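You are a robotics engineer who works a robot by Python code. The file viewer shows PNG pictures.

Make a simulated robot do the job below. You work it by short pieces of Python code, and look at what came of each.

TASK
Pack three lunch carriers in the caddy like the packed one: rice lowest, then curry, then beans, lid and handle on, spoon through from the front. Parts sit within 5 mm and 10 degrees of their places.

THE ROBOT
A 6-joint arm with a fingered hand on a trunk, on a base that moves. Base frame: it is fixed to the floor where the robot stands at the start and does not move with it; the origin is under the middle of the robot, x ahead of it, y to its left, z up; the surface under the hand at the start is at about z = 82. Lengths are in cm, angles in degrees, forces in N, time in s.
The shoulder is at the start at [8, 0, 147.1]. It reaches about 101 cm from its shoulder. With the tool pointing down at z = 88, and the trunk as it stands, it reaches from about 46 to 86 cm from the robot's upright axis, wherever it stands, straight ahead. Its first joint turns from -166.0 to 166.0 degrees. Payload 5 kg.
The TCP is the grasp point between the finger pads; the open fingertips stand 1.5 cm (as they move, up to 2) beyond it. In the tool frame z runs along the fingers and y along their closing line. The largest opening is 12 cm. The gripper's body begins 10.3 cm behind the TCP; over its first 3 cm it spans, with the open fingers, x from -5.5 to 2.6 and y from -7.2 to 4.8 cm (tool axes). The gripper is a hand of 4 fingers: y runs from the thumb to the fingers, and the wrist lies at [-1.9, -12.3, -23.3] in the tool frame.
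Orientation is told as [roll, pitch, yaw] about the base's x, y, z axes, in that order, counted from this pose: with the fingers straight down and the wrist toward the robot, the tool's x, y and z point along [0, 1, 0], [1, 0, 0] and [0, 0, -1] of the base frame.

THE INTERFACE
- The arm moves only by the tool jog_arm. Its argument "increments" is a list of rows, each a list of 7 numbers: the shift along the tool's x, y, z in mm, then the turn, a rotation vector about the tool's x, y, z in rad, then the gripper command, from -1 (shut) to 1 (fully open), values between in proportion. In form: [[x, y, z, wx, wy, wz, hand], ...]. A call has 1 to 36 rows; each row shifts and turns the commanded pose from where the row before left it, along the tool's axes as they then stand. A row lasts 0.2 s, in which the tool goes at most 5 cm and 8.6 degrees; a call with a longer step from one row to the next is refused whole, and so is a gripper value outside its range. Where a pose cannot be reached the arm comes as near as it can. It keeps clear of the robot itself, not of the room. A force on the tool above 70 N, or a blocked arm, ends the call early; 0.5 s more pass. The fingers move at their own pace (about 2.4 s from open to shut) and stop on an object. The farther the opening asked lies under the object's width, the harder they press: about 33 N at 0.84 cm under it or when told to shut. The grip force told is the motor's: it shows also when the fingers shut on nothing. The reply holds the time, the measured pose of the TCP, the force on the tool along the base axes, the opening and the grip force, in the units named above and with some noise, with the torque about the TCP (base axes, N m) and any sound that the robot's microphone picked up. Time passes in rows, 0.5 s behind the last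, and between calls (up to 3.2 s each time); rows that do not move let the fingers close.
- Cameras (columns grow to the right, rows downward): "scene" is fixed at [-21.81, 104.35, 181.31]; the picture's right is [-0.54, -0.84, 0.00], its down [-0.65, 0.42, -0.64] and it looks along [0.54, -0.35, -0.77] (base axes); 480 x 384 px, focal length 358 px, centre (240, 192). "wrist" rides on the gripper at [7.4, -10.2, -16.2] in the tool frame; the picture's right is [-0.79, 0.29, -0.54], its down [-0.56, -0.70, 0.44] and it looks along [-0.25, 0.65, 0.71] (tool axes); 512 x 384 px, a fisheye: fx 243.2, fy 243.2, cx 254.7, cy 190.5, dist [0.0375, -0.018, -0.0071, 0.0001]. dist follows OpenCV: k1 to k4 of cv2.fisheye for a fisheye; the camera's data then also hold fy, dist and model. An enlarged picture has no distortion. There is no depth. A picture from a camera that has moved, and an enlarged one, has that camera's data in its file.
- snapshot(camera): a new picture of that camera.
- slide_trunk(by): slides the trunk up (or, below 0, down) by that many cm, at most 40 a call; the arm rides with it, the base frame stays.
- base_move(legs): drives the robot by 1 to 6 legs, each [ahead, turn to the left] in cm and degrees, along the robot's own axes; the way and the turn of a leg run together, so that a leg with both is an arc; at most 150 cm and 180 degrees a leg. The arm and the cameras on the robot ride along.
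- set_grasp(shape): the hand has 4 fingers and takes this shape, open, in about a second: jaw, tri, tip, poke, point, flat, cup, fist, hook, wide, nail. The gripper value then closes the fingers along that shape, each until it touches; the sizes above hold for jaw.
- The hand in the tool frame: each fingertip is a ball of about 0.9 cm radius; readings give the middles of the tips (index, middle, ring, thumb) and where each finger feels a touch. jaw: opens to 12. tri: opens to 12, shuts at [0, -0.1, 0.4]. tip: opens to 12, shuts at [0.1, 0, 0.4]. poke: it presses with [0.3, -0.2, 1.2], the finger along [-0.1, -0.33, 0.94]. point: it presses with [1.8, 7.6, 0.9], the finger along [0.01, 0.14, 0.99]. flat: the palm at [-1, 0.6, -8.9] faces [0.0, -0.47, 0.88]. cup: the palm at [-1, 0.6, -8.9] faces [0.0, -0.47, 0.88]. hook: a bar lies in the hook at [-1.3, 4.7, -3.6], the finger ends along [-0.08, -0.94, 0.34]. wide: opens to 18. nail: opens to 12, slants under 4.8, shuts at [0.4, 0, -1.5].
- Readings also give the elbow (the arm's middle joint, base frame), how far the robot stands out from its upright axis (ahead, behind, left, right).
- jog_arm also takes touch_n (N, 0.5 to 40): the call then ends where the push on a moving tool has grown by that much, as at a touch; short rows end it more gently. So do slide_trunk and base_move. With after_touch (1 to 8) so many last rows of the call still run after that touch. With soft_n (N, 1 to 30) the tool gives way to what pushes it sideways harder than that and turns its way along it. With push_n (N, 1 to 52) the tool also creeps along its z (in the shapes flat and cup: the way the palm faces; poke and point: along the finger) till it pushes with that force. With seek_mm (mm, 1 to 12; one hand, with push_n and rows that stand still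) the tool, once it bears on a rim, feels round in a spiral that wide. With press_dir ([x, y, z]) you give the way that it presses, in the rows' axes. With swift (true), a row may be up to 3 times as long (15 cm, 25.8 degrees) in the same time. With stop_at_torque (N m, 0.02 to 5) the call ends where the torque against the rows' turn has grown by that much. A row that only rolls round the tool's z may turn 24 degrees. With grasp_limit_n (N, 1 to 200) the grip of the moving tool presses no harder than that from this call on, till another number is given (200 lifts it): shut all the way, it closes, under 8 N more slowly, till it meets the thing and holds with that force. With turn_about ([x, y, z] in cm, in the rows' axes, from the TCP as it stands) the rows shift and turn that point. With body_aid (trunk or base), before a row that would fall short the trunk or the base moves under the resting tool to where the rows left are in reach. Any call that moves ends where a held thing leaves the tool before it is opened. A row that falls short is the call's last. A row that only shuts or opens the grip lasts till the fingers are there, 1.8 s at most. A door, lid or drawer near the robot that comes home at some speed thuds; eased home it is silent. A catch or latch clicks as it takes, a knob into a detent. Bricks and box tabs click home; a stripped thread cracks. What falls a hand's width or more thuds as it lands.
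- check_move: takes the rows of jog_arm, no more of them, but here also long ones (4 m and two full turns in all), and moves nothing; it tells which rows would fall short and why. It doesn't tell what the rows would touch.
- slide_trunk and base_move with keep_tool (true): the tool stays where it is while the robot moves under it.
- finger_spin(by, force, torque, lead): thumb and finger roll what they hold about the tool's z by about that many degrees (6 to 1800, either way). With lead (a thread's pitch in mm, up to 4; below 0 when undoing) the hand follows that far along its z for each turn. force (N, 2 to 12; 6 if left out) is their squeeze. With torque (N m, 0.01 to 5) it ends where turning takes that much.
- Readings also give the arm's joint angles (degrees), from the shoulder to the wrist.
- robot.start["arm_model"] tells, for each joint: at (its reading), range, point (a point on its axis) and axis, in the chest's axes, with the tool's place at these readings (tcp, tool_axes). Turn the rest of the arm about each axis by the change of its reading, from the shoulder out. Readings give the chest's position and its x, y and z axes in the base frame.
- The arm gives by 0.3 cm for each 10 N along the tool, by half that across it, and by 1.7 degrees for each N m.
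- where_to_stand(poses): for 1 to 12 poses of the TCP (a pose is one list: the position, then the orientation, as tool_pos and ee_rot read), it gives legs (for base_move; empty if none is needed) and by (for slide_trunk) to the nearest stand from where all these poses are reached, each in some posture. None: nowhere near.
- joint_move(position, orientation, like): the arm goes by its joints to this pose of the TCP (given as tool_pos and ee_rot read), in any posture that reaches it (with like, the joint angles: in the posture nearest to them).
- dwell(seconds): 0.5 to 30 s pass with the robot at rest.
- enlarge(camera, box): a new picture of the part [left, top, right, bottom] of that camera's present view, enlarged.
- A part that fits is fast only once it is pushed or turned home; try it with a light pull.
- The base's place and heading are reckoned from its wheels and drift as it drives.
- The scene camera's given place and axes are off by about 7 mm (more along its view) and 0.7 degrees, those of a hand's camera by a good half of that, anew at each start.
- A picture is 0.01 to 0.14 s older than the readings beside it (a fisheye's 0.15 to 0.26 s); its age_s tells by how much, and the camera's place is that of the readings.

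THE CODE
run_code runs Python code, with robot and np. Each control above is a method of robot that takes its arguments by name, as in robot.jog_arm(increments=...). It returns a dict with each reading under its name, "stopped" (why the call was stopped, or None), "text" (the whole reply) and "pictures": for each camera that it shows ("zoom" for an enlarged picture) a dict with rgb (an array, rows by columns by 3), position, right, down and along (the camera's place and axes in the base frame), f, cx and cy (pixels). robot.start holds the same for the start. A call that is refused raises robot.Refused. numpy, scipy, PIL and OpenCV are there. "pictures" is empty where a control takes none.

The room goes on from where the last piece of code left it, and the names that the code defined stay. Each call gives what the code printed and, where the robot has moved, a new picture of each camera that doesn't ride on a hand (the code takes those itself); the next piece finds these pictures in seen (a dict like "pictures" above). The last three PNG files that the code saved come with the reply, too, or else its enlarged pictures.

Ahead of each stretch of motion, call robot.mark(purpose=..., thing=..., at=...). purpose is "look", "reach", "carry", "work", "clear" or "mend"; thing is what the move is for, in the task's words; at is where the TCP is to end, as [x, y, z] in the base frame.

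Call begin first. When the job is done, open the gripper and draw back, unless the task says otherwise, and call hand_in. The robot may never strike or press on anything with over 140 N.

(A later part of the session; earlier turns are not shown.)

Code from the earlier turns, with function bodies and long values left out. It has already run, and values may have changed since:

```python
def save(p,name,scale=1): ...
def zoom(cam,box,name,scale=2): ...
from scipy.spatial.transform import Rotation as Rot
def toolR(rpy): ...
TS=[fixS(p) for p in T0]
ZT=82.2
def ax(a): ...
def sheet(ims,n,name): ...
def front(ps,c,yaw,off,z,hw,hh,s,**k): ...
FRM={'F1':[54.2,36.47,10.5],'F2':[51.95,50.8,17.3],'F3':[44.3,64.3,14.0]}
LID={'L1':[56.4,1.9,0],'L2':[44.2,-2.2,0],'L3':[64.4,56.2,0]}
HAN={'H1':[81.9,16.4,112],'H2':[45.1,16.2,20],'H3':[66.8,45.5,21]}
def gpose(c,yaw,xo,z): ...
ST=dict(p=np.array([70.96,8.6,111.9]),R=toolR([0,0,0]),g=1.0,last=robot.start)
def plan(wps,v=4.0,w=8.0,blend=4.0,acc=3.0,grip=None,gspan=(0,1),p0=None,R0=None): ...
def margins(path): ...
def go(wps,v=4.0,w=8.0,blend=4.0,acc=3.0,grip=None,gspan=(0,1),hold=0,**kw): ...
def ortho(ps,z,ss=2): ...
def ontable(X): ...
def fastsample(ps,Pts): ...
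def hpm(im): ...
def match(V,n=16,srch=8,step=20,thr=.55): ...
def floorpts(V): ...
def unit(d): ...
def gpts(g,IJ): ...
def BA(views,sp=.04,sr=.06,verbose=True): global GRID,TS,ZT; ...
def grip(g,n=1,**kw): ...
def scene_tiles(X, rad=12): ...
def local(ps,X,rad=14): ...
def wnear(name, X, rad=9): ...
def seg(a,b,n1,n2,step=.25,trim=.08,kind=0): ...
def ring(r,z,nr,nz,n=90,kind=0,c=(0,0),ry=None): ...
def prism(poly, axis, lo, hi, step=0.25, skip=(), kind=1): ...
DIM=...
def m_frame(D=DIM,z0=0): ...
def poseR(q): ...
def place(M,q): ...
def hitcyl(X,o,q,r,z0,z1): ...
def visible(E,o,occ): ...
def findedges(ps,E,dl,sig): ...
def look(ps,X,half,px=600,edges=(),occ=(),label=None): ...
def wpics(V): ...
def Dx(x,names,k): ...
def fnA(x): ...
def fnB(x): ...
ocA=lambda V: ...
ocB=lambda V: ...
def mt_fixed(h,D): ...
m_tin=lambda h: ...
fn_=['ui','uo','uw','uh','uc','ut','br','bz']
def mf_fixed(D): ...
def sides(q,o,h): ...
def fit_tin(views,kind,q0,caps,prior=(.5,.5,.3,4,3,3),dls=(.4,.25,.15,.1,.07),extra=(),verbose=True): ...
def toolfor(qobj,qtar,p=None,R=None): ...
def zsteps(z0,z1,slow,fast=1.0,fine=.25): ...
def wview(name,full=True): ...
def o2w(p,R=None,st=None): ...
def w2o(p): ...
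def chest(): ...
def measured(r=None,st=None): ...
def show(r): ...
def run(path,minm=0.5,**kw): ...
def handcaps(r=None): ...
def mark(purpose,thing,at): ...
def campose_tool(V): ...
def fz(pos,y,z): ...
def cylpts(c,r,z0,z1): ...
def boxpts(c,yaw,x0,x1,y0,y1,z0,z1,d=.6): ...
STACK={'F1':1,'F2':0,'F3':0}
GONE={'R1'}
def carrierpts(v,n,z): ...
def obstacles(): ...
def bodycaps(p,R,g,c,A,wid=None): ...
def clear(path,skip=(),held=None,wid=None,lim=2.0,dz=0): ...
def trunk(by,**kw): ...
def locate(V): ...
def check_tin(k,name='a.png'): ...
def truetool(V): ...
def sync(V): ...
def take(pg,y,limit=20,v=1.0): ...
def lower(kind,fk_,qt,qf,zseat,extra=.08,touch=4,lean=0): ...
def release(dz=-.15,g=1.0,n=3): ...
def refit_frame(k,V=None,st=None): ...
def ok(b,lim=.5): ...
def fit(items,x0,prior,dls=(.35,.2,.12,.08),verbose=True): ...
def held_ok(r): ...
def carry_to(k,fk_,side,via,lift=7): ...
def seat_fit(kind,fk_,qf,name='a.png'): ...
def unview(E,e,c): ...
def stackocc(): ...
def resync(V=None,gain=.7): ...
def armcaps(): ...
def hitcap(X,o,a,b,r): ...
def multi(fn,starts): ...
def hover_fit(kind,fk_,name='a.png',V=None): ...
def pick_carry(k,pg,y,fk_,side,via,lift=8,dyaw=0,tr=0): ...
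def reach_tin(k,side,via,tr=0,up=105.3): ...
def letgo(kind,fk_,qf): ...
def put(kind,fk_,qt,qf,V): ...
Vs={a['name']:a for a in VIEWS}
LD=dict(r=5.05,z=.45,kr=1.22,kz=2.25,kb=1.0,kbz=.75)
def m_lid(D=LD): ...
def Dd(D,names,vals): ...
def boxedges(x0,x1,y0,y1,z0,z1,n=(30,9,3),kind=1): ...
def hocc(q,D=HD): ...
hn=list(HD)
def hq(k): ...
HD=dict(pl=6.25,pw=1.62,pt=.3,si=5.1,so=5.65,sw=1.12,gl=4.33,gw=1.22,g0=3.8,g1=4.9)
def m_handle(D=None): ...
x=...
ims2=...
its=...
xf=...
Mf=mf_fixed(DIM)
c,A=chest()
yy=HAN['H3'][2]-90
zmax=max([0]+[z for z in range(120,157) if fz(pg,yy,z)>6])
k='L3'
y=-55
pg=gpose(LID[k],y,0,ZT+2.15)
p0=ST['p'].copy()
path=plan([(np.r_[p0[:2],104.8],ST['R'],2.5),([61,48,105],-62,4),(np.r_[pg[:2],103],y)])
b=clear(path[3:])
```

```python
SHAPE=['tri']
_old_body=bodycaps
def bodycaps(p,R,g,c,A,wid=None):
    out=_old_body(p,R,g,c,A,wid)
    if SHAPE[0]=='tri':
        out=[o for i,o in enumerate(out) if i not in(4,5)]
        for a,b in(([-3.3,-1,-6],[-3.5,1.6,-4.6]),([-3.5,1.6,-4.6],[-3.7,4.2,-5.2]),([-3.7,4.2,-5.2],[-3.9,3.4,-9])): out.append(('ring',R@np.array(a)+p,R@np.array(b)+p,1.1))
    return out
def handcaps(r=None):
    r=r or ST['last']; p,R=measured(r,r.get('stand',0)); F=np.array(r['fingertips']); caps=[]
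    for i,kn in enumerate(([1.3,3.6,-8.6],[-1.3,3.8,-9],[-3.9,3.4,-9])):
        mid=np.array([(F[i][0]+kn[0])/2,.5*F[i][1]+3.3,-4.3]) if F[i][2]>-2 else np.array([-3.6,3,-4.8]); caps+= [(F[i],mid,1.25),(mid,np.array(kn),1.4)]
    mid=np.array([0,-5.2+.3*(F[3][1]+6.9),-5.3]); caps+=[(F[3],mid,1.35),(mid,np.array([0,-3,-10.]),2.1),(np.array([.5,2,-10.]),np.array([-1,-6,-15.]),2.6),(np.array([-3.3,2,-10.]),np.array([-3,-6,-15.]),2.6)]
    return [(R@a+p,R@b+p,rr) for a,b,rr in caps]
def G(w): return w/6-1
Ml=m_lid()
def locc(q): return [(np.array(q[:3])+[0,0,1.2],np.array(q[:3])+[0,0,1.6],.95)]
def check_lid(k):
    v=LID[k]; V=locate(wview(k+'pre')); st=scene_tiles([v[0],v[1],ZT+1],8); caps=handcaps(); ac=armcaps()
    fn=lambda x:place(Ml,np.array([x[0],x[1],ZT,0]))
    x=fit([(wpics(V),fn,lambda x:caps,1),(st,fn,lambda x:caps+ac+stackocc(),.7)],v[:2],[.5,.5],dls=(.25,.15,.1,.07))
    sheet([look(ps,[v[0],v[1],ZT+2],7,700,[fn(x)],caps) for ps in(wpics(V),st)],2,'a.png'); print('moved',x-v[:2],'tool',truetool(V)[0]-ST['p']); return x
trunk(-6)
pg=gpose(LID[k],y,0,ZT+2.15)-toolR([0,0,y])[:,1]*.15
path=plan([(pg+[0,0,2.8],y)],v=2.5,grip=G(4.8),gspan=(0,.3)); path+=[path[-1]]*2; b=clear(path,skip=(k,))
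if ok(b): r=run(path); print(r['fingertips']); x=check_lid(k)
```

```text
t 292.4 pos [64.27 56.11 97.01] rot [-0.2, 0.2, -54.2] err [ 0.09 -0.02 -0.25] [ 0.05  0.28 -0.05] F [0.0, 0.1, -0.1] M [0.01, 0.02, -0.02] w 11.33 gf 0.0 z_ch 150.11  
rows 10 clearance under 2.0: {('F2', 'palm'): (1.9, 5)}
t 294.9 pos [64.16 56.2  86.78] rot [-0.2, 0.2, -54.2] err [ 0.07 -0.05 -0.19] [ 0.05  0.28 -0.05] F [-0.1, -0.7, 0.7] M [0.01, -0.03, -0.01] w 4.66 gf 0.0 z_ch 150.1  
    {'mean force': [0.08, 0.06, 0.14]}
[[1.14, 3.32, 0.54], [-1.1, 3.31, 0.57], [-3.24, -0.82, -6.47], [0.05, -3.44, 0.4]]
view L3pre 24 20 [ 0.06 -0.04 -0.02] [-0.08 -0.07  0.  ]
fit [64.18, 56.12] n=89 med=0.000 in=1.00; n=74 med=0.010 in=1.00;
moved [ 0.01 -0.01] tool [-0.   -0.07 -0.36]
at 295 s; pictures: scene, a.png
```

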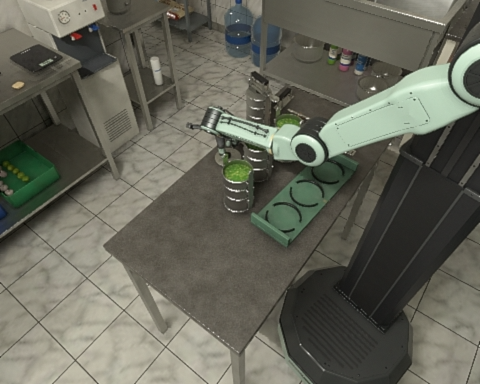

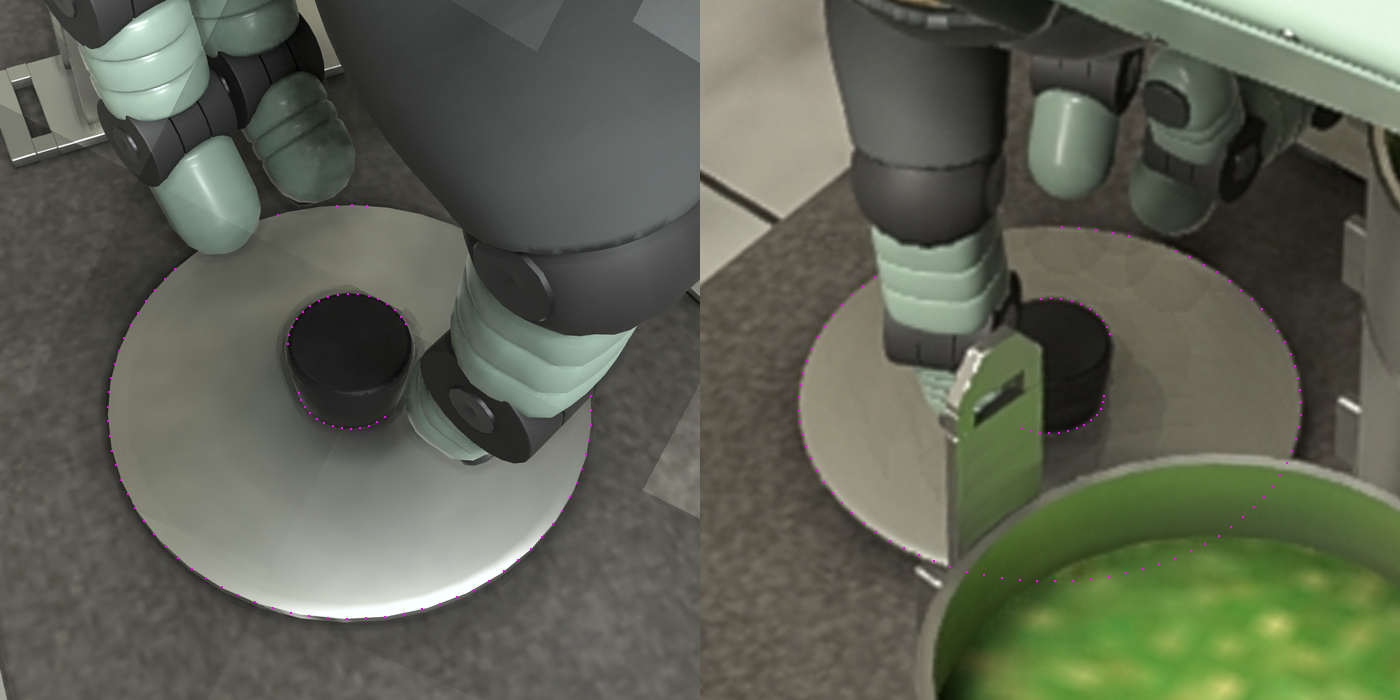

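```python
pg2=pg+[0,.05,.28]
r=go([(pg2,y)],v=.7,acc=1.5,touch_n=3)
if not r['stopped'] and 'touch' not in r:
    r=grip(-1,4,grasp_limit_n=12); print(r['fingertips'])
    V=wview('L3held'); look(wpics(V),LID[k][:2]+[ZT+2],7,700,[place(Ml,np.array(LID[k][:2]+[ZT,0]))],handcaps()).save('a.png')
```

```text
t 296.4 pos [64.21 56.23 84.21] rot [-0.3, 0.2, -54.2] err [ 0.12 -0.08 -0.24] [-0.01  0.36 -0.05] F [-0.6, 0.9, 0.6] M [0.01, 0.05, 0.01] w 4.65 gf 0.0 z_ch 149.78  
    {'touch': [None, None, None, [0.47, -3.85, 1.5]]}
at 296 s; pictures: scene
```

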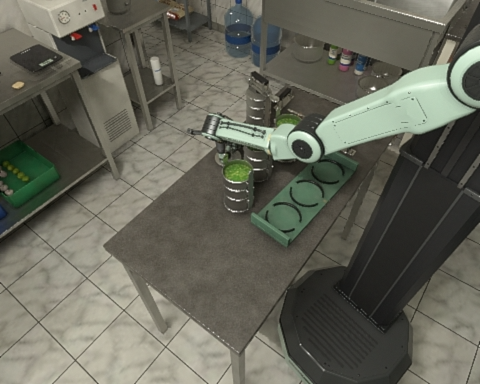

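```python
p1=ST['p']+[0,0,.15]
r=run([(p1,ST['R'],ST['g'])]+[(p1,ST['R'],-1)]*4,grasp_limit_n=12); print(r['fingertips'])
V=wview('L3held'); look(wpics(V),LID[k][:2]+[ZT+2],7,700,[place(Ml,np.array(LID[k][:2]+[ZT,0]))],handcaps()).save('a.png')
```

```text
t 299.0 pos [64.27 56.23 84.38] rot [-0.2, 0.2, -54.2] err [ 0.18 -0.07 -0.22] [ 0.05  0.28 -0.05] F [0.4, -0.2, -0.4] M [-0.07, 0.01, 0.01] w 1.65 gf 11.9 z_ch 149.78  
    {'mean force': [-0.21, -0.08, -0.13], 'touch': [[0.79, 1.18, 0.44], [-0.82, 1.22, 0.41], None, [0.05, -1.02, 0.21]]}
[[1.21, 1.77, 0.52], [-1.21, 1.63, 0.53], [-3.34, -0.72, -7.57], [-0.02, -1.72, 0.28]]
at 299 s; pictures: scene, a.png
```

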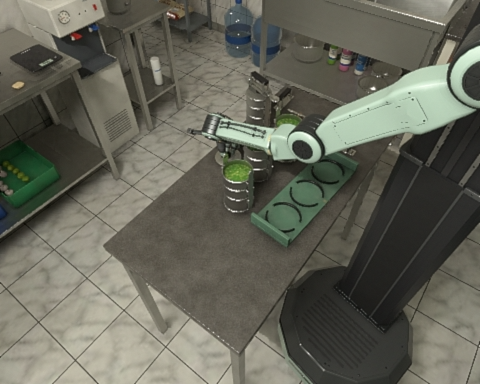

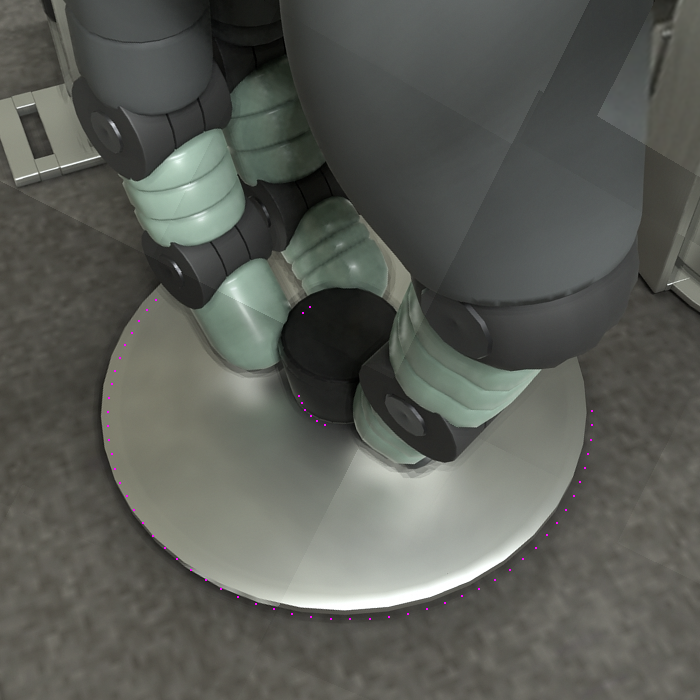

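```python
def generic_hover(M,occf,fk_,starts,name,prior,half=8,dz=0,V=None,zc=100):
    V=V or wview(name); V.pop('e',None); fr=FRM[fk_]; st=scene_tiles([fr[0],fr[1],zc],13); caps=handcaps(); ac=armcaps(); wp=wpics(V); cw=wp[0]['position']
    q=multi(lambda q:fit([(wp,lambda x:place(M,x),lambda x:caps+occf(x),1)],q,prior,dls=(.25,.15,.1,.07),verbose=False),starts)
    obj=lambda x:place(M,x[:6]); frm=lambda x:place(Mf,np.array([x[6],x[7],ZT,x[8]])); oT=lambda x:caps+occf(x[:6])
    oF=lambda x:caps+occf(x[:6],True)+stackocc()
    its=[(wp,lambda x:unview(obj(x),x[9:],cw),oT,1),(st,obj,lambda x:oT(x)+ac,.7),(wp,lambda x:unview(frm(x),x[9:],cw),oF,1),(st,frm,lambda x:oF(x)+ac,.7),
         (wp,lambda x:unview(place(Mtop,np.array([x[6],x[7],ZT,x[8]])),x[9:],cw),oF,1),(st,lambda x:place(Mtop,np.array([x[6],x[7],ZT,x[8]])),lambda x:oF(x)+ac,.7)]
    x=fit(its,list(q)+[fr[0],fr[1],fr[2],0,0,0,0,0,0],list(prior)+[.3,.3,2,.1,.1,.1,.1,.1,.1],dls=(.3,.22,.15,.1,.07))
    V['e']=np.r_[np.radians(x[9:12]),x[12:]]; wp=wpics(V); qo=x[:6]; qf=np.array([x[6],x[7],ZT,x[8]]); p,R=truetool(V)
    sheet([look(ps,qo[:3]+[0,0,dz],half,900,[place(M,qo),place(Mf,qf)],oT(x)+stackocc()) for ps in(wp,st)],2,'a.png')
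    u,rr=ax(qf[3]); d=qo[:3]-qf[:3]
    print('frame moved',qf[:2]-fr[:2],qf[3]-fr[2],'off (along, right)',np.array([d@u,d@rr]),'in hand',R.T@(qo[:3]-p),'true-cmd',p-ST['p']); return V,qo,qf
def m_top(D=DIM):
    w,t=D['uw'],D['ut']; poly=[(-w,17.6),(w,17.6),(w,D['uc']),(t,D['uh']),(-t,D['uh']),(-w,D['uc'])]
    return np.vstack([prism(poly,0,lo,hi,.06,skip=(0,)) for lo,hi in((D['ui'],D['uo']),(-D['uo'],-D['ui']))])
Mtop=m_top()
def lid_occ(q,big=False): return [(np.array(q),5.0,.3,.6),(np.array(q),1.05,.8,2.2)] if big else [(np.array(q),1.0,.8,2.15)]
def lid_hover(fk_,V=None):
    V=V or wview('L'+fk_+'hover'); p,R=campose_tool(V); c=p+R@LINH
    starts=[[c[0]+a,c[1]+b,c[2],0,tx,ty] for a,b,tx,ty in((0,0,0,0),(0,0,2,0),(0,0,-2,0),(0,0,0,2),(0,0,0,-2),(.15,0,0,0),(-.15,0,0,0))]
    return generic_hover(Ml,lid_occ,fk_,starts,'',np.array([.3,.3,.2,.01,2,2]),V=V)
p,R=campose_tool(V); LINH=R.T@(np.array(LID[k][:2]+[ZT])-p)+[.05,.1,0]; print(LINH)
resync(V,.6); GONE.add(k); fr=FRM['F2']; yf=fr[2]-90+8
ph=np.array([fr[0],fr[1],ZT+DIM['uh']+1.0])-toolR([0,0,yf])@LINH
mark('carry','lid',ph-[0,0,5.3])
trunk(ST['last']['trunk travel left (down, up)'][1]-.05)
path=plan([(np.r_[ST['p'][:2],ph[2]+.3],y,3),(ph,yf)],v=3); b=clear(path,held=(LINH,5.1,1),wid=2); print(np.round(margins(path)[0]))
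if ok(b,.6): run(path); V,ql,qf=lid_hover('F2')
```

```text
[-0.02  0.17  2.32]
resync [ 0.11 -0.08 -0.26] [ 0.05  0.31 -0.04]
t 300.4 pos [64.15 56.25 90.46] rot [-0.1, 0.2, -54.2] err [-0.   -0.01  0.06] [ 0.08  0.01 -0.03] F [0.5, 0.6, -0.7] M [-0.04, 0.03, -0.02] w 1.61 gf 11.9 z_ch 155.74  
    {'touch': [[0.72, 1.12, 0.36], [-0.76, 1.25, 0.46], None, [0.0, -1.03, 0.23]]}
rows 12 clearance under 2.0: {('F2', 'held'): (1.0, 10), ('F2', 'finger'): (2.0, 8)}
[22. 26. 33. 31. 27. 23. 18. 15. 13. 11. 10.  9.]
t 303.2 pos [ 52.21  50.73 104.61] rot [-0.1, 0.1, -62.1] err [0.1  0.04 0.  ] [0.04 0.13 0.12] F [-0.7, 0.1, 0.1] M [0.01, 0.01, 0.04] w 1.62 gf 12.1 z_ch 155.74  
    {'touch': [[0.76, 1.14, 0.34], [-0.75, 1.24, 0.45], None, [-0.07, -1.03, 0.18]]}
   57.0 [52.17, 50.64, 102.24, 0.0, 0.41, -0.28] [[60.0, 0.0, 0.95]]
   57.0 [52.16, 50.62, 102.24, -0.0, -1.27, 0.87] [[60.0, 0.01, 0.95]]
   56.0 [52.16, 50.63, 102.21, 0.0, -1.19, 0.17] [[61.0, 0.01, 0.92]]
fit [52.17, 50.63, 102.22, 0.0, 0.42, -0.66, 52.02, 50.63, 18.79, 0.02, -0.05, -0.03, -0.01, -0.0, 0.01] n=62 med=0.008 in=0.95; n=46 med=0.013 in=0.87; n=151 med=0.010 in=0.91; n=168 med=0.011 in=0.91; n=70 med=0.009 in=0.87; n=77 med=0.009 in=0.95;
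frame moved [-0.15  0.11] -0.14133813251282845 off (along, right) [0.13 0.05] in hand [-0.04  0.23  2.25] true-cmd [-0.02  0.16 -0.14]
at 303 s; pictures: scene, a.png
```

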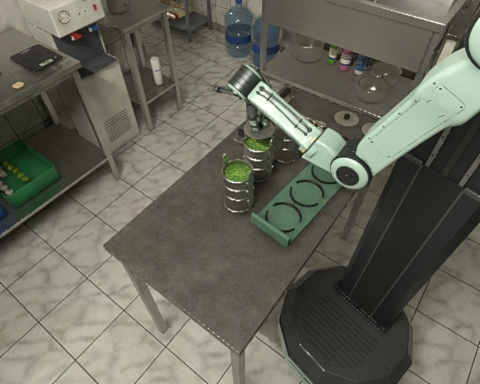

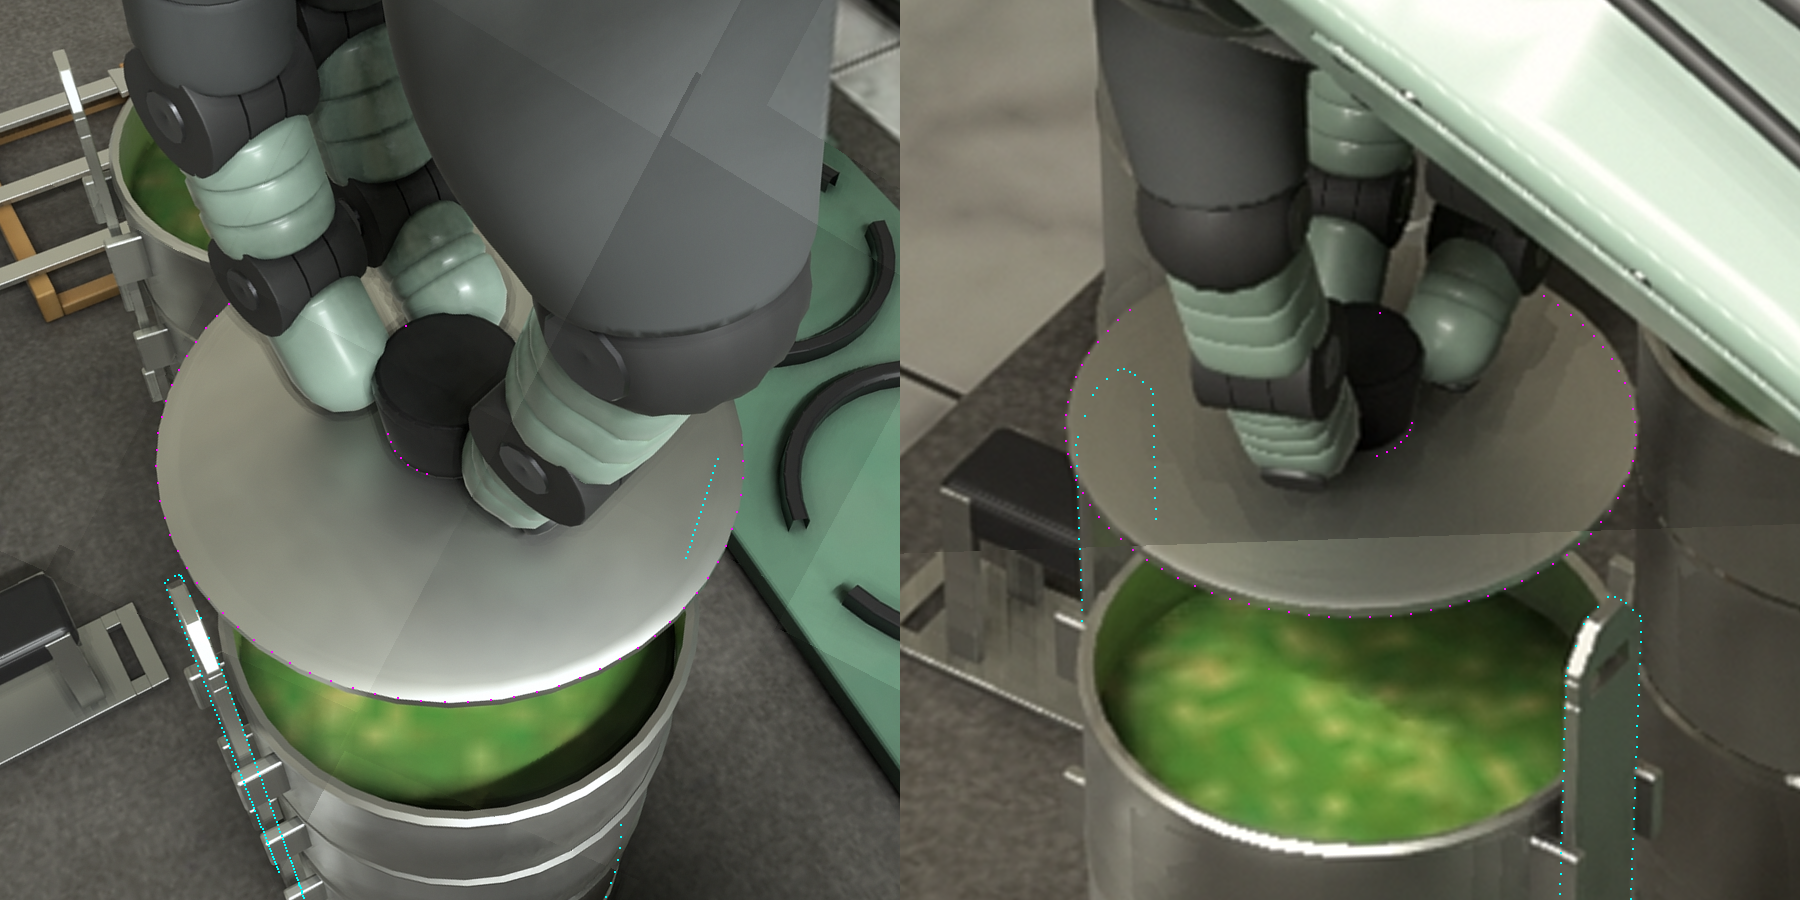

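```python
def top_rim(fk_,V,occ=()):
    fr=FRM[fk_]; st=scene_tiles([fr[0],fr[1],97],10); M=np.vstack([ring(DIM['ro'],0,1,1,kind=1),ring(DIM['ri'],0,-1,1,kind=1)]); caps=handcaps()+list(occ); ac=armcaps()
    fn=lambda x:place(M,np.r_[x,0]); its=[(wpics(V),fn,lambda x:caps,1),(st,fn,lambda x:caps+ac,.7)]
    return multi(lambda x:fit(its,x,[.3,.3,.3],dls=(.2,.15,.1,.07),verbose=False),[[fr[0]+a,fr[1]+b,ZT+15.25+c] for a,b,c in((0,0,0),(.15,0,0),(-.15,0,0),(0,.15,0),(0,-.15,0),(0,0,.15),(0,0,-.15))])
FRM['F2']=[qf[0],qf[1],qf[3]]
rim=top_rim('F2',V,lid_occ(ql,True)); print(rim-[qf[0],qf[1],ZT])
def lower_lid(ql,qf,rim,extra=.35):
    p_ref,R_ref=ST['p'].copy(),ST['R'].copy(); UT=ZT+DIM['uh']; zs=rim[2]-.35
    def tar(z):
        k=np.clip((UT-1.2-z)/1.5,0,1); c=qf[:2]*(1-k)+rim[:2]*k; return toolfor(ql,[c[0],c[1],z,ql[3],0,0],p_ref,R_ref)
    z0=min(ql[2],UT+.3); path=plan([tar(z0)],v=.5,w=1.5,acc=1.0)
    for z in zsteps(z0,zs-extra,[(UT-.7,UT+.4),(zs-1,zs+.7)],fast=.8,fine=.25): path.append(tar(z)+(ST['g'],))
    return run(path,touch_n=4)
if np.abs(rim[:2]-qf[:2]).max()<.35 and abs(rim[2]-ZT-15.25)<.25:
    r=lower_lid(ql,qf,rim)
    V2=wview('LF2down'); p,R=campose_tool(V2); print('lid bottom over rim',(p+R@LINH)[2]-rim[2])
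    c=[qf[0],qf[1],rim[2]]; sheet([look(wpics(V2),c,7,800),look(scene_tiles(c,9),c,7,800)],2,'b.png')
```

```text
67.0 [52.06, 50.57, 97.11] [[38.0, 0.02, 0.74], [51.0, 0.02, 0.76]]
   66.0 [52.0, 50.72, 97.22] [[37.0, 0.01, 1.0], [45.0, 0.03, 0.64]]
   65.0 [52.0, 50.73, 97.26] [[38.0, 0.01, 1.0], [41.0, 0.03, 0.66]]
[ 0.04 -0.07 15.09]
t 307.5 pos [52.07 50.56 99.3 ] rot [-0.6, -0.1, -62.1] err [0. 0. 0.] [0. 0. 0.] F [-0.1, 0.6, -1.1] M [0.01, 0.01, 0.0] w 1.61 gf 12.3 z_ch 155.74 STOP stopped in row 17: the force on the tool changed by as much as was asked; the commanded pose now lies on the row's line, as far along as the tool got
    {'touch': [[0.84, 1.15, 0.42], [-0.79, 1.07, 0.41], None, [-0.1, -1.11, 0.26]], 'stopped in row 17': "the force on the tool changed by as much as was asked; the commanded pose now lies on the row's line, as far along as the tool got"}
lid bottom over rim -0.1844747501999109
at 307 s; pictures: scene, b.png
```

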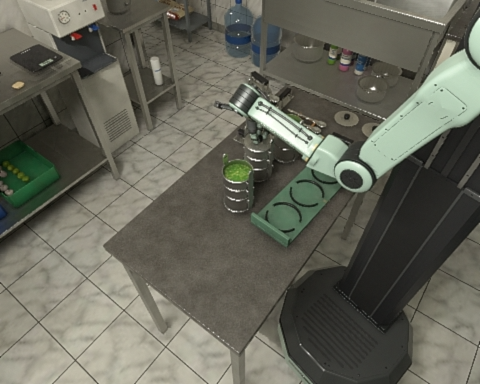

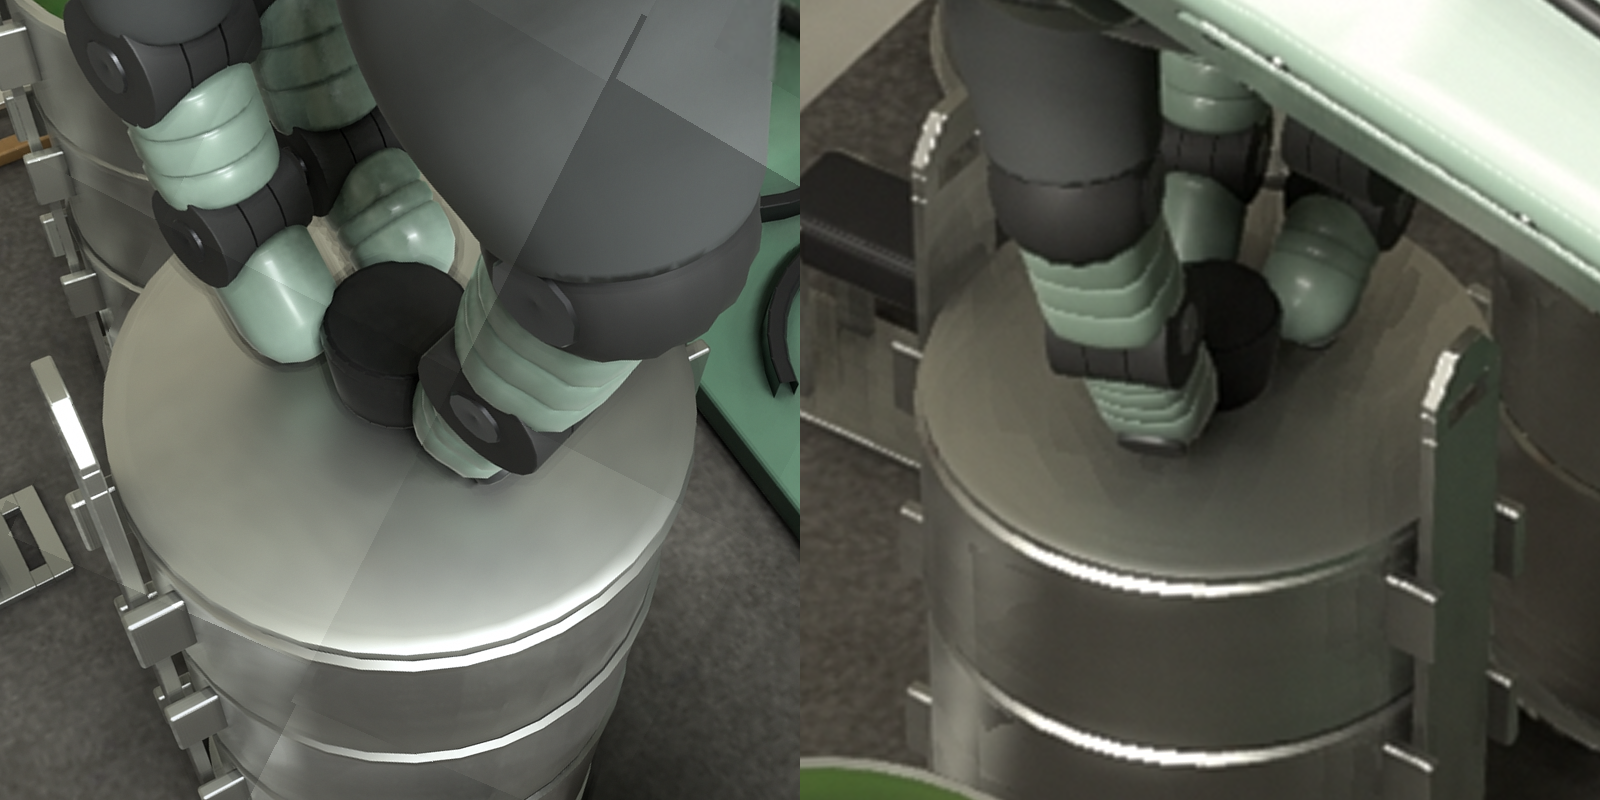

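```python
pkv=[Vs['start'],Vs['R1hover'],Vs['R1down']]
oc=lambda x:[(np.array([x[0],x[1],ZT,0]),5.0,.5,15.5)]
qp=fit([(TS,lambda x:place(np.vstack([Mf,Mtop]),np.array([x[0],x[1],ZT,x[2]])),oc,.7)]+[(wpics(a),lambda x:place(np.vstack([Mf,Mtop]),np.array([x[0],x[1],ZT,x[2]])),lambda x,a=a:oc(x)+handcaps(a['read']),1) for a in pkv],[74.95,34.65,2.8],[.3,.3,2],dls=(.3,.2,.12,.08)); PK=list(qp)
Mlr=ring(LD['r'],LD['z'],1,1,kind=1); 
ql0=multi(lambda q:fit([(ps,lambda x:place(ring(LD['r'],LD['z'],1,1),np.r_[x,0]),lambda x:[(np.array([PK[0]-6,PK[1],ZT+17.3]),np.array([PK[0]+6,PK[1],ZT+17.3]),1.5)],1) for ps in[TS]+[wpics(a) for a in pkv[:2]]],q,[.1,.1,.3],dls=(.15,.1,.07),verbose=False),[[PK[0],PK[1],ZT+z] for z in(14.7,14.9,15.1)])
qh0=multi(lambda q:fit([(ps,lambda x:place(m_handle(),x),lambda x:hocc(x),1) for ps in[TS]+[wpics(a) for a in pkv]],q,[.1,.1,.3,1],dls=(.2,.12,.07),verbose=False),[[PK[0],PK[1],ZT+z,PK[2]] for z in(17.0,17.2,17.4)])
print('packed lid',ql0-[PK[0],PK[1],ZT],'handle',qh0-[PK[0],PK[1],ZT,PK[2]])
locate(V2); st=scene_tiles([qf[0],qf[1],97],10); caps=handcaps()
ql1=multi(lambda q:fit([(ps,lambda x:place(Ml,x),lambda x:caps+lid_occ(x),1) for ps in(wpics(V2),st)],q,[.2,.2,.2,.01,1,1],dls=(.15,.1,.07),verbose=False),[[qf[0],qf[1],ZT+z,0,0,0] for z in(14.8,14.9,15.0,15.1)]); print(ql1[:3]-qf[:3])
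sheet([look(wpics(Vs['R1hover']),[PK[0],PK[1],ZT+16],8,600,[place(Ml,np.r_[ql0,0]),place(m_handle(),qh0)]),look(TS,[PK[0],PK[1],ZT+16],8,600,[place(Ml,np.r_[ql0,0]),place(m_handle(),qh0)]),look(wpics(Vs['R1down']),[PK[0],PK[1],ZT+16],8,600)],3,'a.png')
```

```text
fit [75.05, 34.72, 2.67] n=328 med=0.018 in=0.68; n=338 med=0.016 in=0.77; n=309 med=0.019 in=0.82; n=168 med=0.021 in=0.86;
   161.0 [75.06, 34.79, 96.97] [[60.0, 0.01, 0.88], [48.0, 0.01, 0.94], [66.0, 0.01, 0.95]]
   160.0 [75.06, 34.79, 96.97] [[59.0, 0.01, 0.9], [48.0, 0.01, 0.92], [66.0, 0.01, 0.95]]
   99.0 [75.03, 34.73, 96.8] [[43.0, 0.02, 0.65], [50.0, 0.01, 0.86], [47.0, 0.03, 0.6]]
   338.0 [75.05, 34.79, 99.27, 3.32] [[149.0, 0.01, 0.82], [140.0, 0.01, 0.71], [130.0, 0.01, 0.81], [19.0, 0.03, 0.58]]
   309.0 [74.95, 34.72, 99.41, 3.24] [[110.0, 0.02, 0.73], [145.0, 0.02, 0.85], [127.0, 0.01, 0.8], [13.0, 0.04, 0.38]]
   201.0 [75.04, 34.71, 99.05, 1.79] [[106.0, 0.04, 0.48], [97.0, 0.02, 0.65], [97.0, 0.02, 0.71], [30.0, 0.03, 0.6]]
packed lid [ 0.01  0.07 14.95] handle [ 0.    0.07 17.25  0.65]
view LF2down 97 11 [-0.15 -0.03  0.1 ] [-0.01 -0.12 -0.15]
   88.0 [52.02, 50.5, 97.04, 0.0, -0.18, -0.48] [[62.0, 0.01, 0.73], [56.0, 0.02, 0.77]]
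   83.0 [52.03, 50.54, 96.8, 0.0, -1.68, 0.47] [[56.0, 0.01, 0.84], [49.0, 0.02, 0.73]]
   77.0 [52.02, 50.54, 97.02, -0.0, -0.74, -0.94] [[60.0, 0.01, 0.77], [56.0, 0.03, 0.55]]
[-0.01 -0.13 15.02]
at 307 s; pictures: a.png
```

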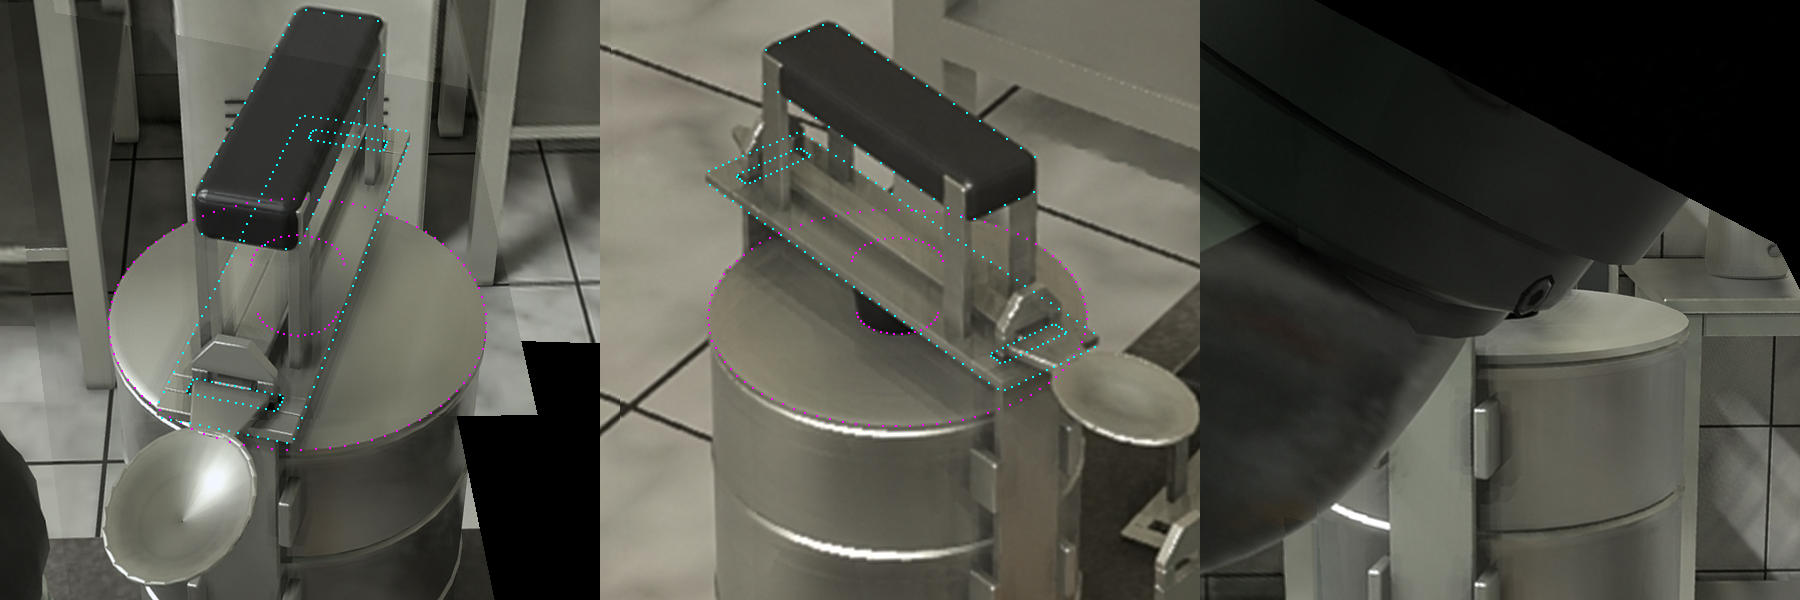

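```python
resync(V2,1); p0=ST['p'].copy()
mark('clear','lid',p0+[0,0,5]); r=run([(p0+[0,0,.05],ST['R'],G(4.4))]*3); STACK['F2']=4; print(r['fingertips'])
k='H3'; y=HAN[k][2]-90; pg=gpose(HAN[k],y,0,ZT+4.95)
path=plan([(np.r_[p0[:2],104.3],ST['R'],2),(np.r_[pg[:2],104.3],y,3.5),(pg+[0,0,2.8+6],y)],v=3.5); b=clear(path[2:]); print(np.round(margins(path)[0]))
clear([(pg+[0,0,z],toolR([0,0,y]),G(4.4)) for z in(0,2,4,6,8)],skip=(k,),dz=-6)
Mh=m_handle()
def check_handle(k):
    v=HAN[k]; V=locate(wview(k+'pre')); st=scene_tiles([v[0],v[1],ZT+2],9); caps=handcaps(); ac=armcaps()
    qq=lambda x:np.array([x[0],x[1],ZT,x[2]]); fn=lambda x:place(Mh,qq(x))
    x=fit([(wpics(V),fn,lambda x:caps+hocc(qq(x)),1),(st,fn,lambda x:caps+ac+stackocc()+hocc(qq(x)),.7)],v,[.5,.5,2],dls=(.25,.15,.1,.07))
    sheet([look(ps,[v[0],v[1],ZT+3],8,700,[fn(x)],caps+hocc(qq(x))) for ps in(wpics(V),st)],2,'a.png'); print('moved',x-v,'tool',truetool(V)[0]-ST['p']); return x
if ok(b) and 'touch' not in r:
    mark('reach','handle',pg); run(path); trunk(-6); x=check_handle(k)
```

```text
resync [-0.1   0.21 -0.05] [ 0.22 -0.01 -0.12]
t 309.4 pos [51.99 50.59 99.24] rot [-0.6, -0.1, -62.1] err [ 0.01 -0.18 -0.06] [-0.22  0.01  0.12] F [0.3, 0.3, 0.0] M [0.01, 0.0, 0.03] w 4.32 gf 0.1 z_ch 155.74  
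    {'mean force': [0.08, -0.16, -0.15]}
[[1.19, 3.1, 0.45], [-1.13, 3.06, 0.51], [-3.32, -0.76, -6.7], [-0.05, -3.16, 0.49]]
rows 9 clearance under 2.0: {('F2', 'thumb'): (1.7, 2)}
[15. 12. 10. 12. 15. 18. 22. 27. 31. 27. 25.]
rows 5 clearance under 2.0: {('F2', 'flange'): (1.7, 0), ('PK', 'finger'): (1.2, 0)}
t 311.9 pos [67.35 45.23 95.65] rot [-0.1, -0.1, -67.6] err [ 0.14 -0.15 -0.12] [-0.13  0.06  0.04] F [0.0, -1.0, -1.1] M [-0.01, 0.04, 0.02] w 4.32 gf 0.1 z_ch 155.74  
t 313.2 pos [67.21 45.22 89.79] rot [-0.1, -0.1, -67.6] err [-0.   -0.16 -0.04] [-0.13  0.06  0.04] F [0.0, 0.1, 0.0] M [0.02, 0.05, 0.01] w 4.32 gf 0.1 z_ch 149.8  
view H3pre 31 20 [-0. -0. -0.] [-0.05 -0.14 -0.04]
fit [67.13, 45.3, 21.52] n=99 med=0.008 in=0.74; n=51 med=0.015 in=0.96;
moved [-0.08 -0.08  0.01] tool [-0.12 -0.15 -0.13]
at 313 s; pictures: scene, a.png
```

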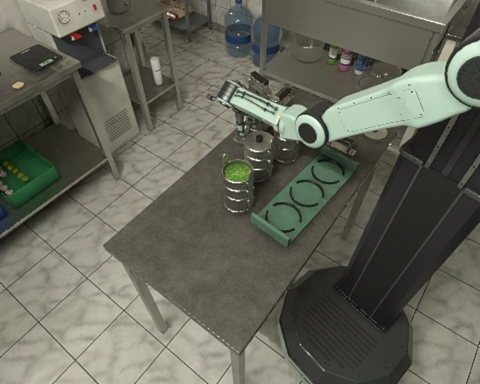

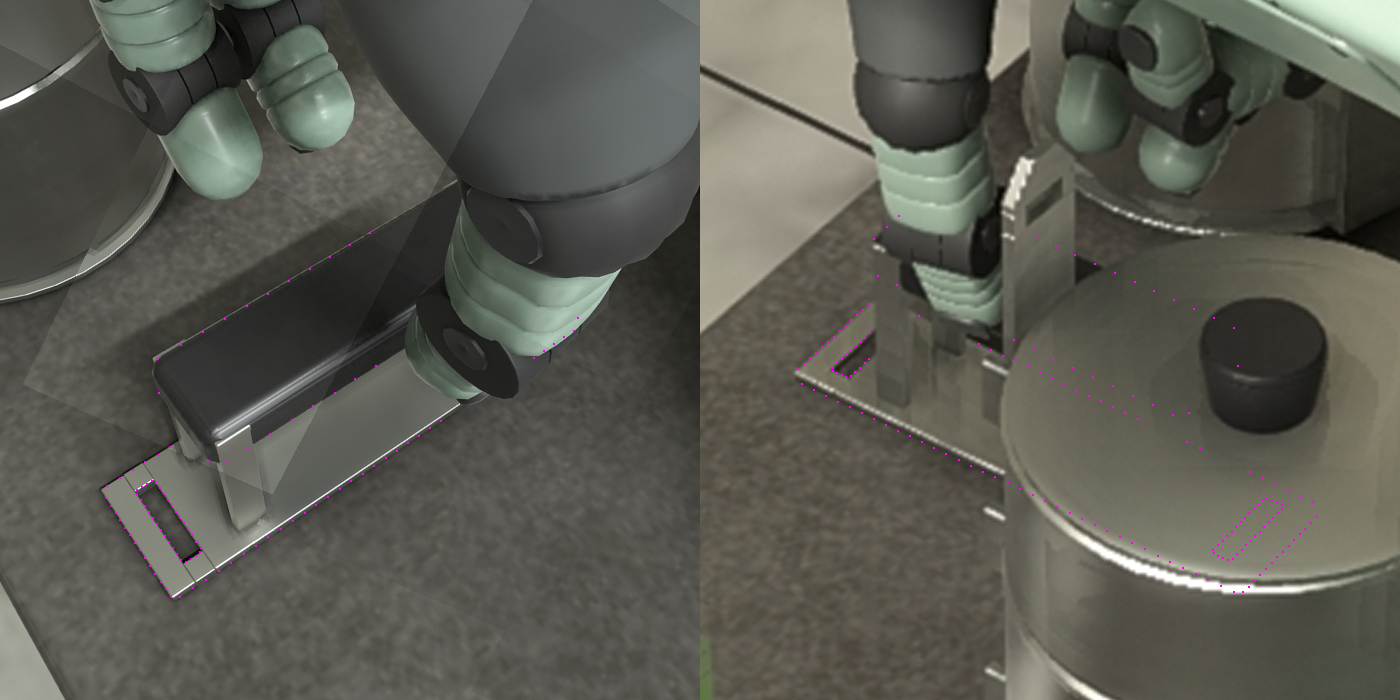

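```python
HAN[k]=list(x); pg=gpose(HAN[k],y,0,ZT+4.92)+[.1,.12,.1]
r=take(pg,y,limit=15,v=.7)
def tri_ok(r): t=r.get('touch',[None]*4); return t[3] is not None and t[0] is not None and t[1] is not None
def handle_occ(q,big=False):
    o=hocc(np.array(q))
    if big:
        R=poseR(q); o=o+[(R@[-4.7,yy,.15]+q[:3],R@[4.7,yy,.15]+q[:3],.45) for yy in(-1.2,-.4,.4,1.2)]+[(R@[s*5.95,-1.4,.15]+q[:3],R@[s*5.95,1.4,.15]+q[:3],.3) for s in(1,-1)]
    return o
def handle_hover(fk_,V=None):
    V=V or wview('H'+fk_+'hover'); p,R=campose_tool(V); starts=[]
    for rx,ry in((0,0),(3,0),(-3,0),(6,0),(-6,0),(0,2),(0,-2)):
        A=Rot.from_rotvec(np.radians(R[:,0]*rx+R[:,1]*ry)).as_matrix(); bar=p+R@(HINH-[0,0,4.5]); c=bar+A@R@[0,0,4.5]; t=R[:,0]*rx+R[:,1]*ry
        starts.append([c[0],c[1],c[2],FRM[fk_][2],t[0],t[1]])
    return generic_hover(Mh,handle_occ,fk_,starts,'',np.array([.3,.3,.2,2,3,3]),V=V,half=7.5,dz=1)
if tri_ok(r):
    V=wview('H3held'); p,R=campose_tool(V); HINH=R.T@(np.array(HAN[k][:2]+[ZT])-p); HINH[1]=0; print(HINH); resync(V,.5)
    GONE.add(k); fr=FRM['F2']; yf=fr[2]-90; ph=np.array([fr[0],fr[1],ZT+DIM['uh']+.7])-toolR([0,0,yf])@HINH
    mark('carry','handle',ph-[0,0,2.7])
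    trunk(ST['last']['trunk travel left (down, up)'][1]-.05)
    path=plan([(np.r_[ST['p'][:2],ph[2]+.8],y,3),(ph+[0,0,.5]+ax(fr[2])[0]*3,yf,1.5),(ph,yf)],v=3); b=clear(path,held=(HINH,6.5,4.9),wid=2.4); print(np.round(margins(path)[0]))
    if ok(b,.5) and margins(path)[0].min()>.8: run(path); V,qh,qf=handle_hover('F2')
```

```text
t 315.1 pos [67.15 45.37 87.02] rot [-0.1, -0.1, -67.6] err [-0.08 -0.05 -0.02] [-0.13  0.06  0.04] F [0.8, -0.1, 0.4] M [-0.01, 0.0, -0.01] w 4.32 gf 0.0 z_ch 149.81  
t 317.2 pos [67.15 45.38 86.99] rot [-0.1, -0.1, -67.6] err [-0.08 -0.04 -0.05] [-0.13  0.06  0.04] F [0.7, -0.2, -0.6] M [-0.05, 0.02, -0.02] w 1.96 gf 15.3 z_ch 149.8  
    {'mean force': [-0.07, 0.14, 0.33], 'touch': [[1.1, 1.3, 0.38], [-1.05, 1.17, 0.46], None, [0.01, -1.2, 0.43]]}
[[0.99, 2.0, 0.38], [-1.05, 1.97, 0.48], [-3.28, -0.67, -7.43], [0.05, -1.89, 0.37]]
[-0.09  0.    4.83]
resync [-0.08  0.08 -0.19] [ 0.03  0.07 -0.01]
t 318.5 pos [67.28 45.28 93.11] rot [-0.1, -0.1, -67.6] err [ 0.09 -0.18 -0.19] [-0.14  0.02  0.04] F [-0.5, 0.5, -0.5] M [0.01, 0.03, -0.01] w 1.96 gf 15.2 z_ch 156.16  
    {'touch': [[1.11, 1.32, 0.39], [-1.06, 1.32, 0.5], None, [0.0, -1.14, 0.41]]}
rows 13 clearance under 2.0: {('PK', 'finger'): (1.8, 0), ('PK', 'held'): (1.6, 0), ('F2', 'held'): (0.7, 12)}
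[17. 22. 29. 28. 24. 20. 15. 12.  9.  6.  4.  3.  3.]
t 321.6 pos [ 52.06  50.52 106.61] rot [-0.2, -0.1, -70.6] err [-0.04 -0.15 -0.21] [-0.16  0.16 -0.24] F [-0.1, 0.6, 0.0] M [0.02, -0.01, 0.03] w 1.97 gf 15.3 z_ch 156.16  
    {'touch': [[1.11, 1.25, 0.56], [-1.21, 1.14, 0.4], None, [0.04, -1.33, 0.39]]}
   91.0 [52.01, 50.64, 101.74, 17.21, -0.39, 0.34] [[97.0, 0.01, 0.94]]
   90.0 [52.01, 50.65, 101.72, 17.08, -0.21, 0.25] [[96.0, 0.01, 0.94]]
   89.0 [52.0, 50.66, 101.81, 16.75, -0.78, 1.54] [[96.0, 0.01, 0.93]]
fit [51.98, 50.63, 101.59, 16.87, -0.18, 0.25, 52.03, 50.58, 18.68, 0.01, -0.07, -0.05, -0.04, -0.04, -0.13] n=96 med=0.011 in=0.92; n=125 med=0.015 in=0.87; n=158 med=0.009 in=0.94; n=165 med=0.011 in=0.85; n=51 med=0.002 in=1.00; n=66 med=0.011 in=0.77;
frame moved [ 0.01 -0.06] -0.10498778052342672 off (along, right) [-0.03 -0.06] in hand [-0.05  0.01  4.82] true-cmd [-0.08 -0.   -0.41]
at 322 s; pictures: scene, a.png
```

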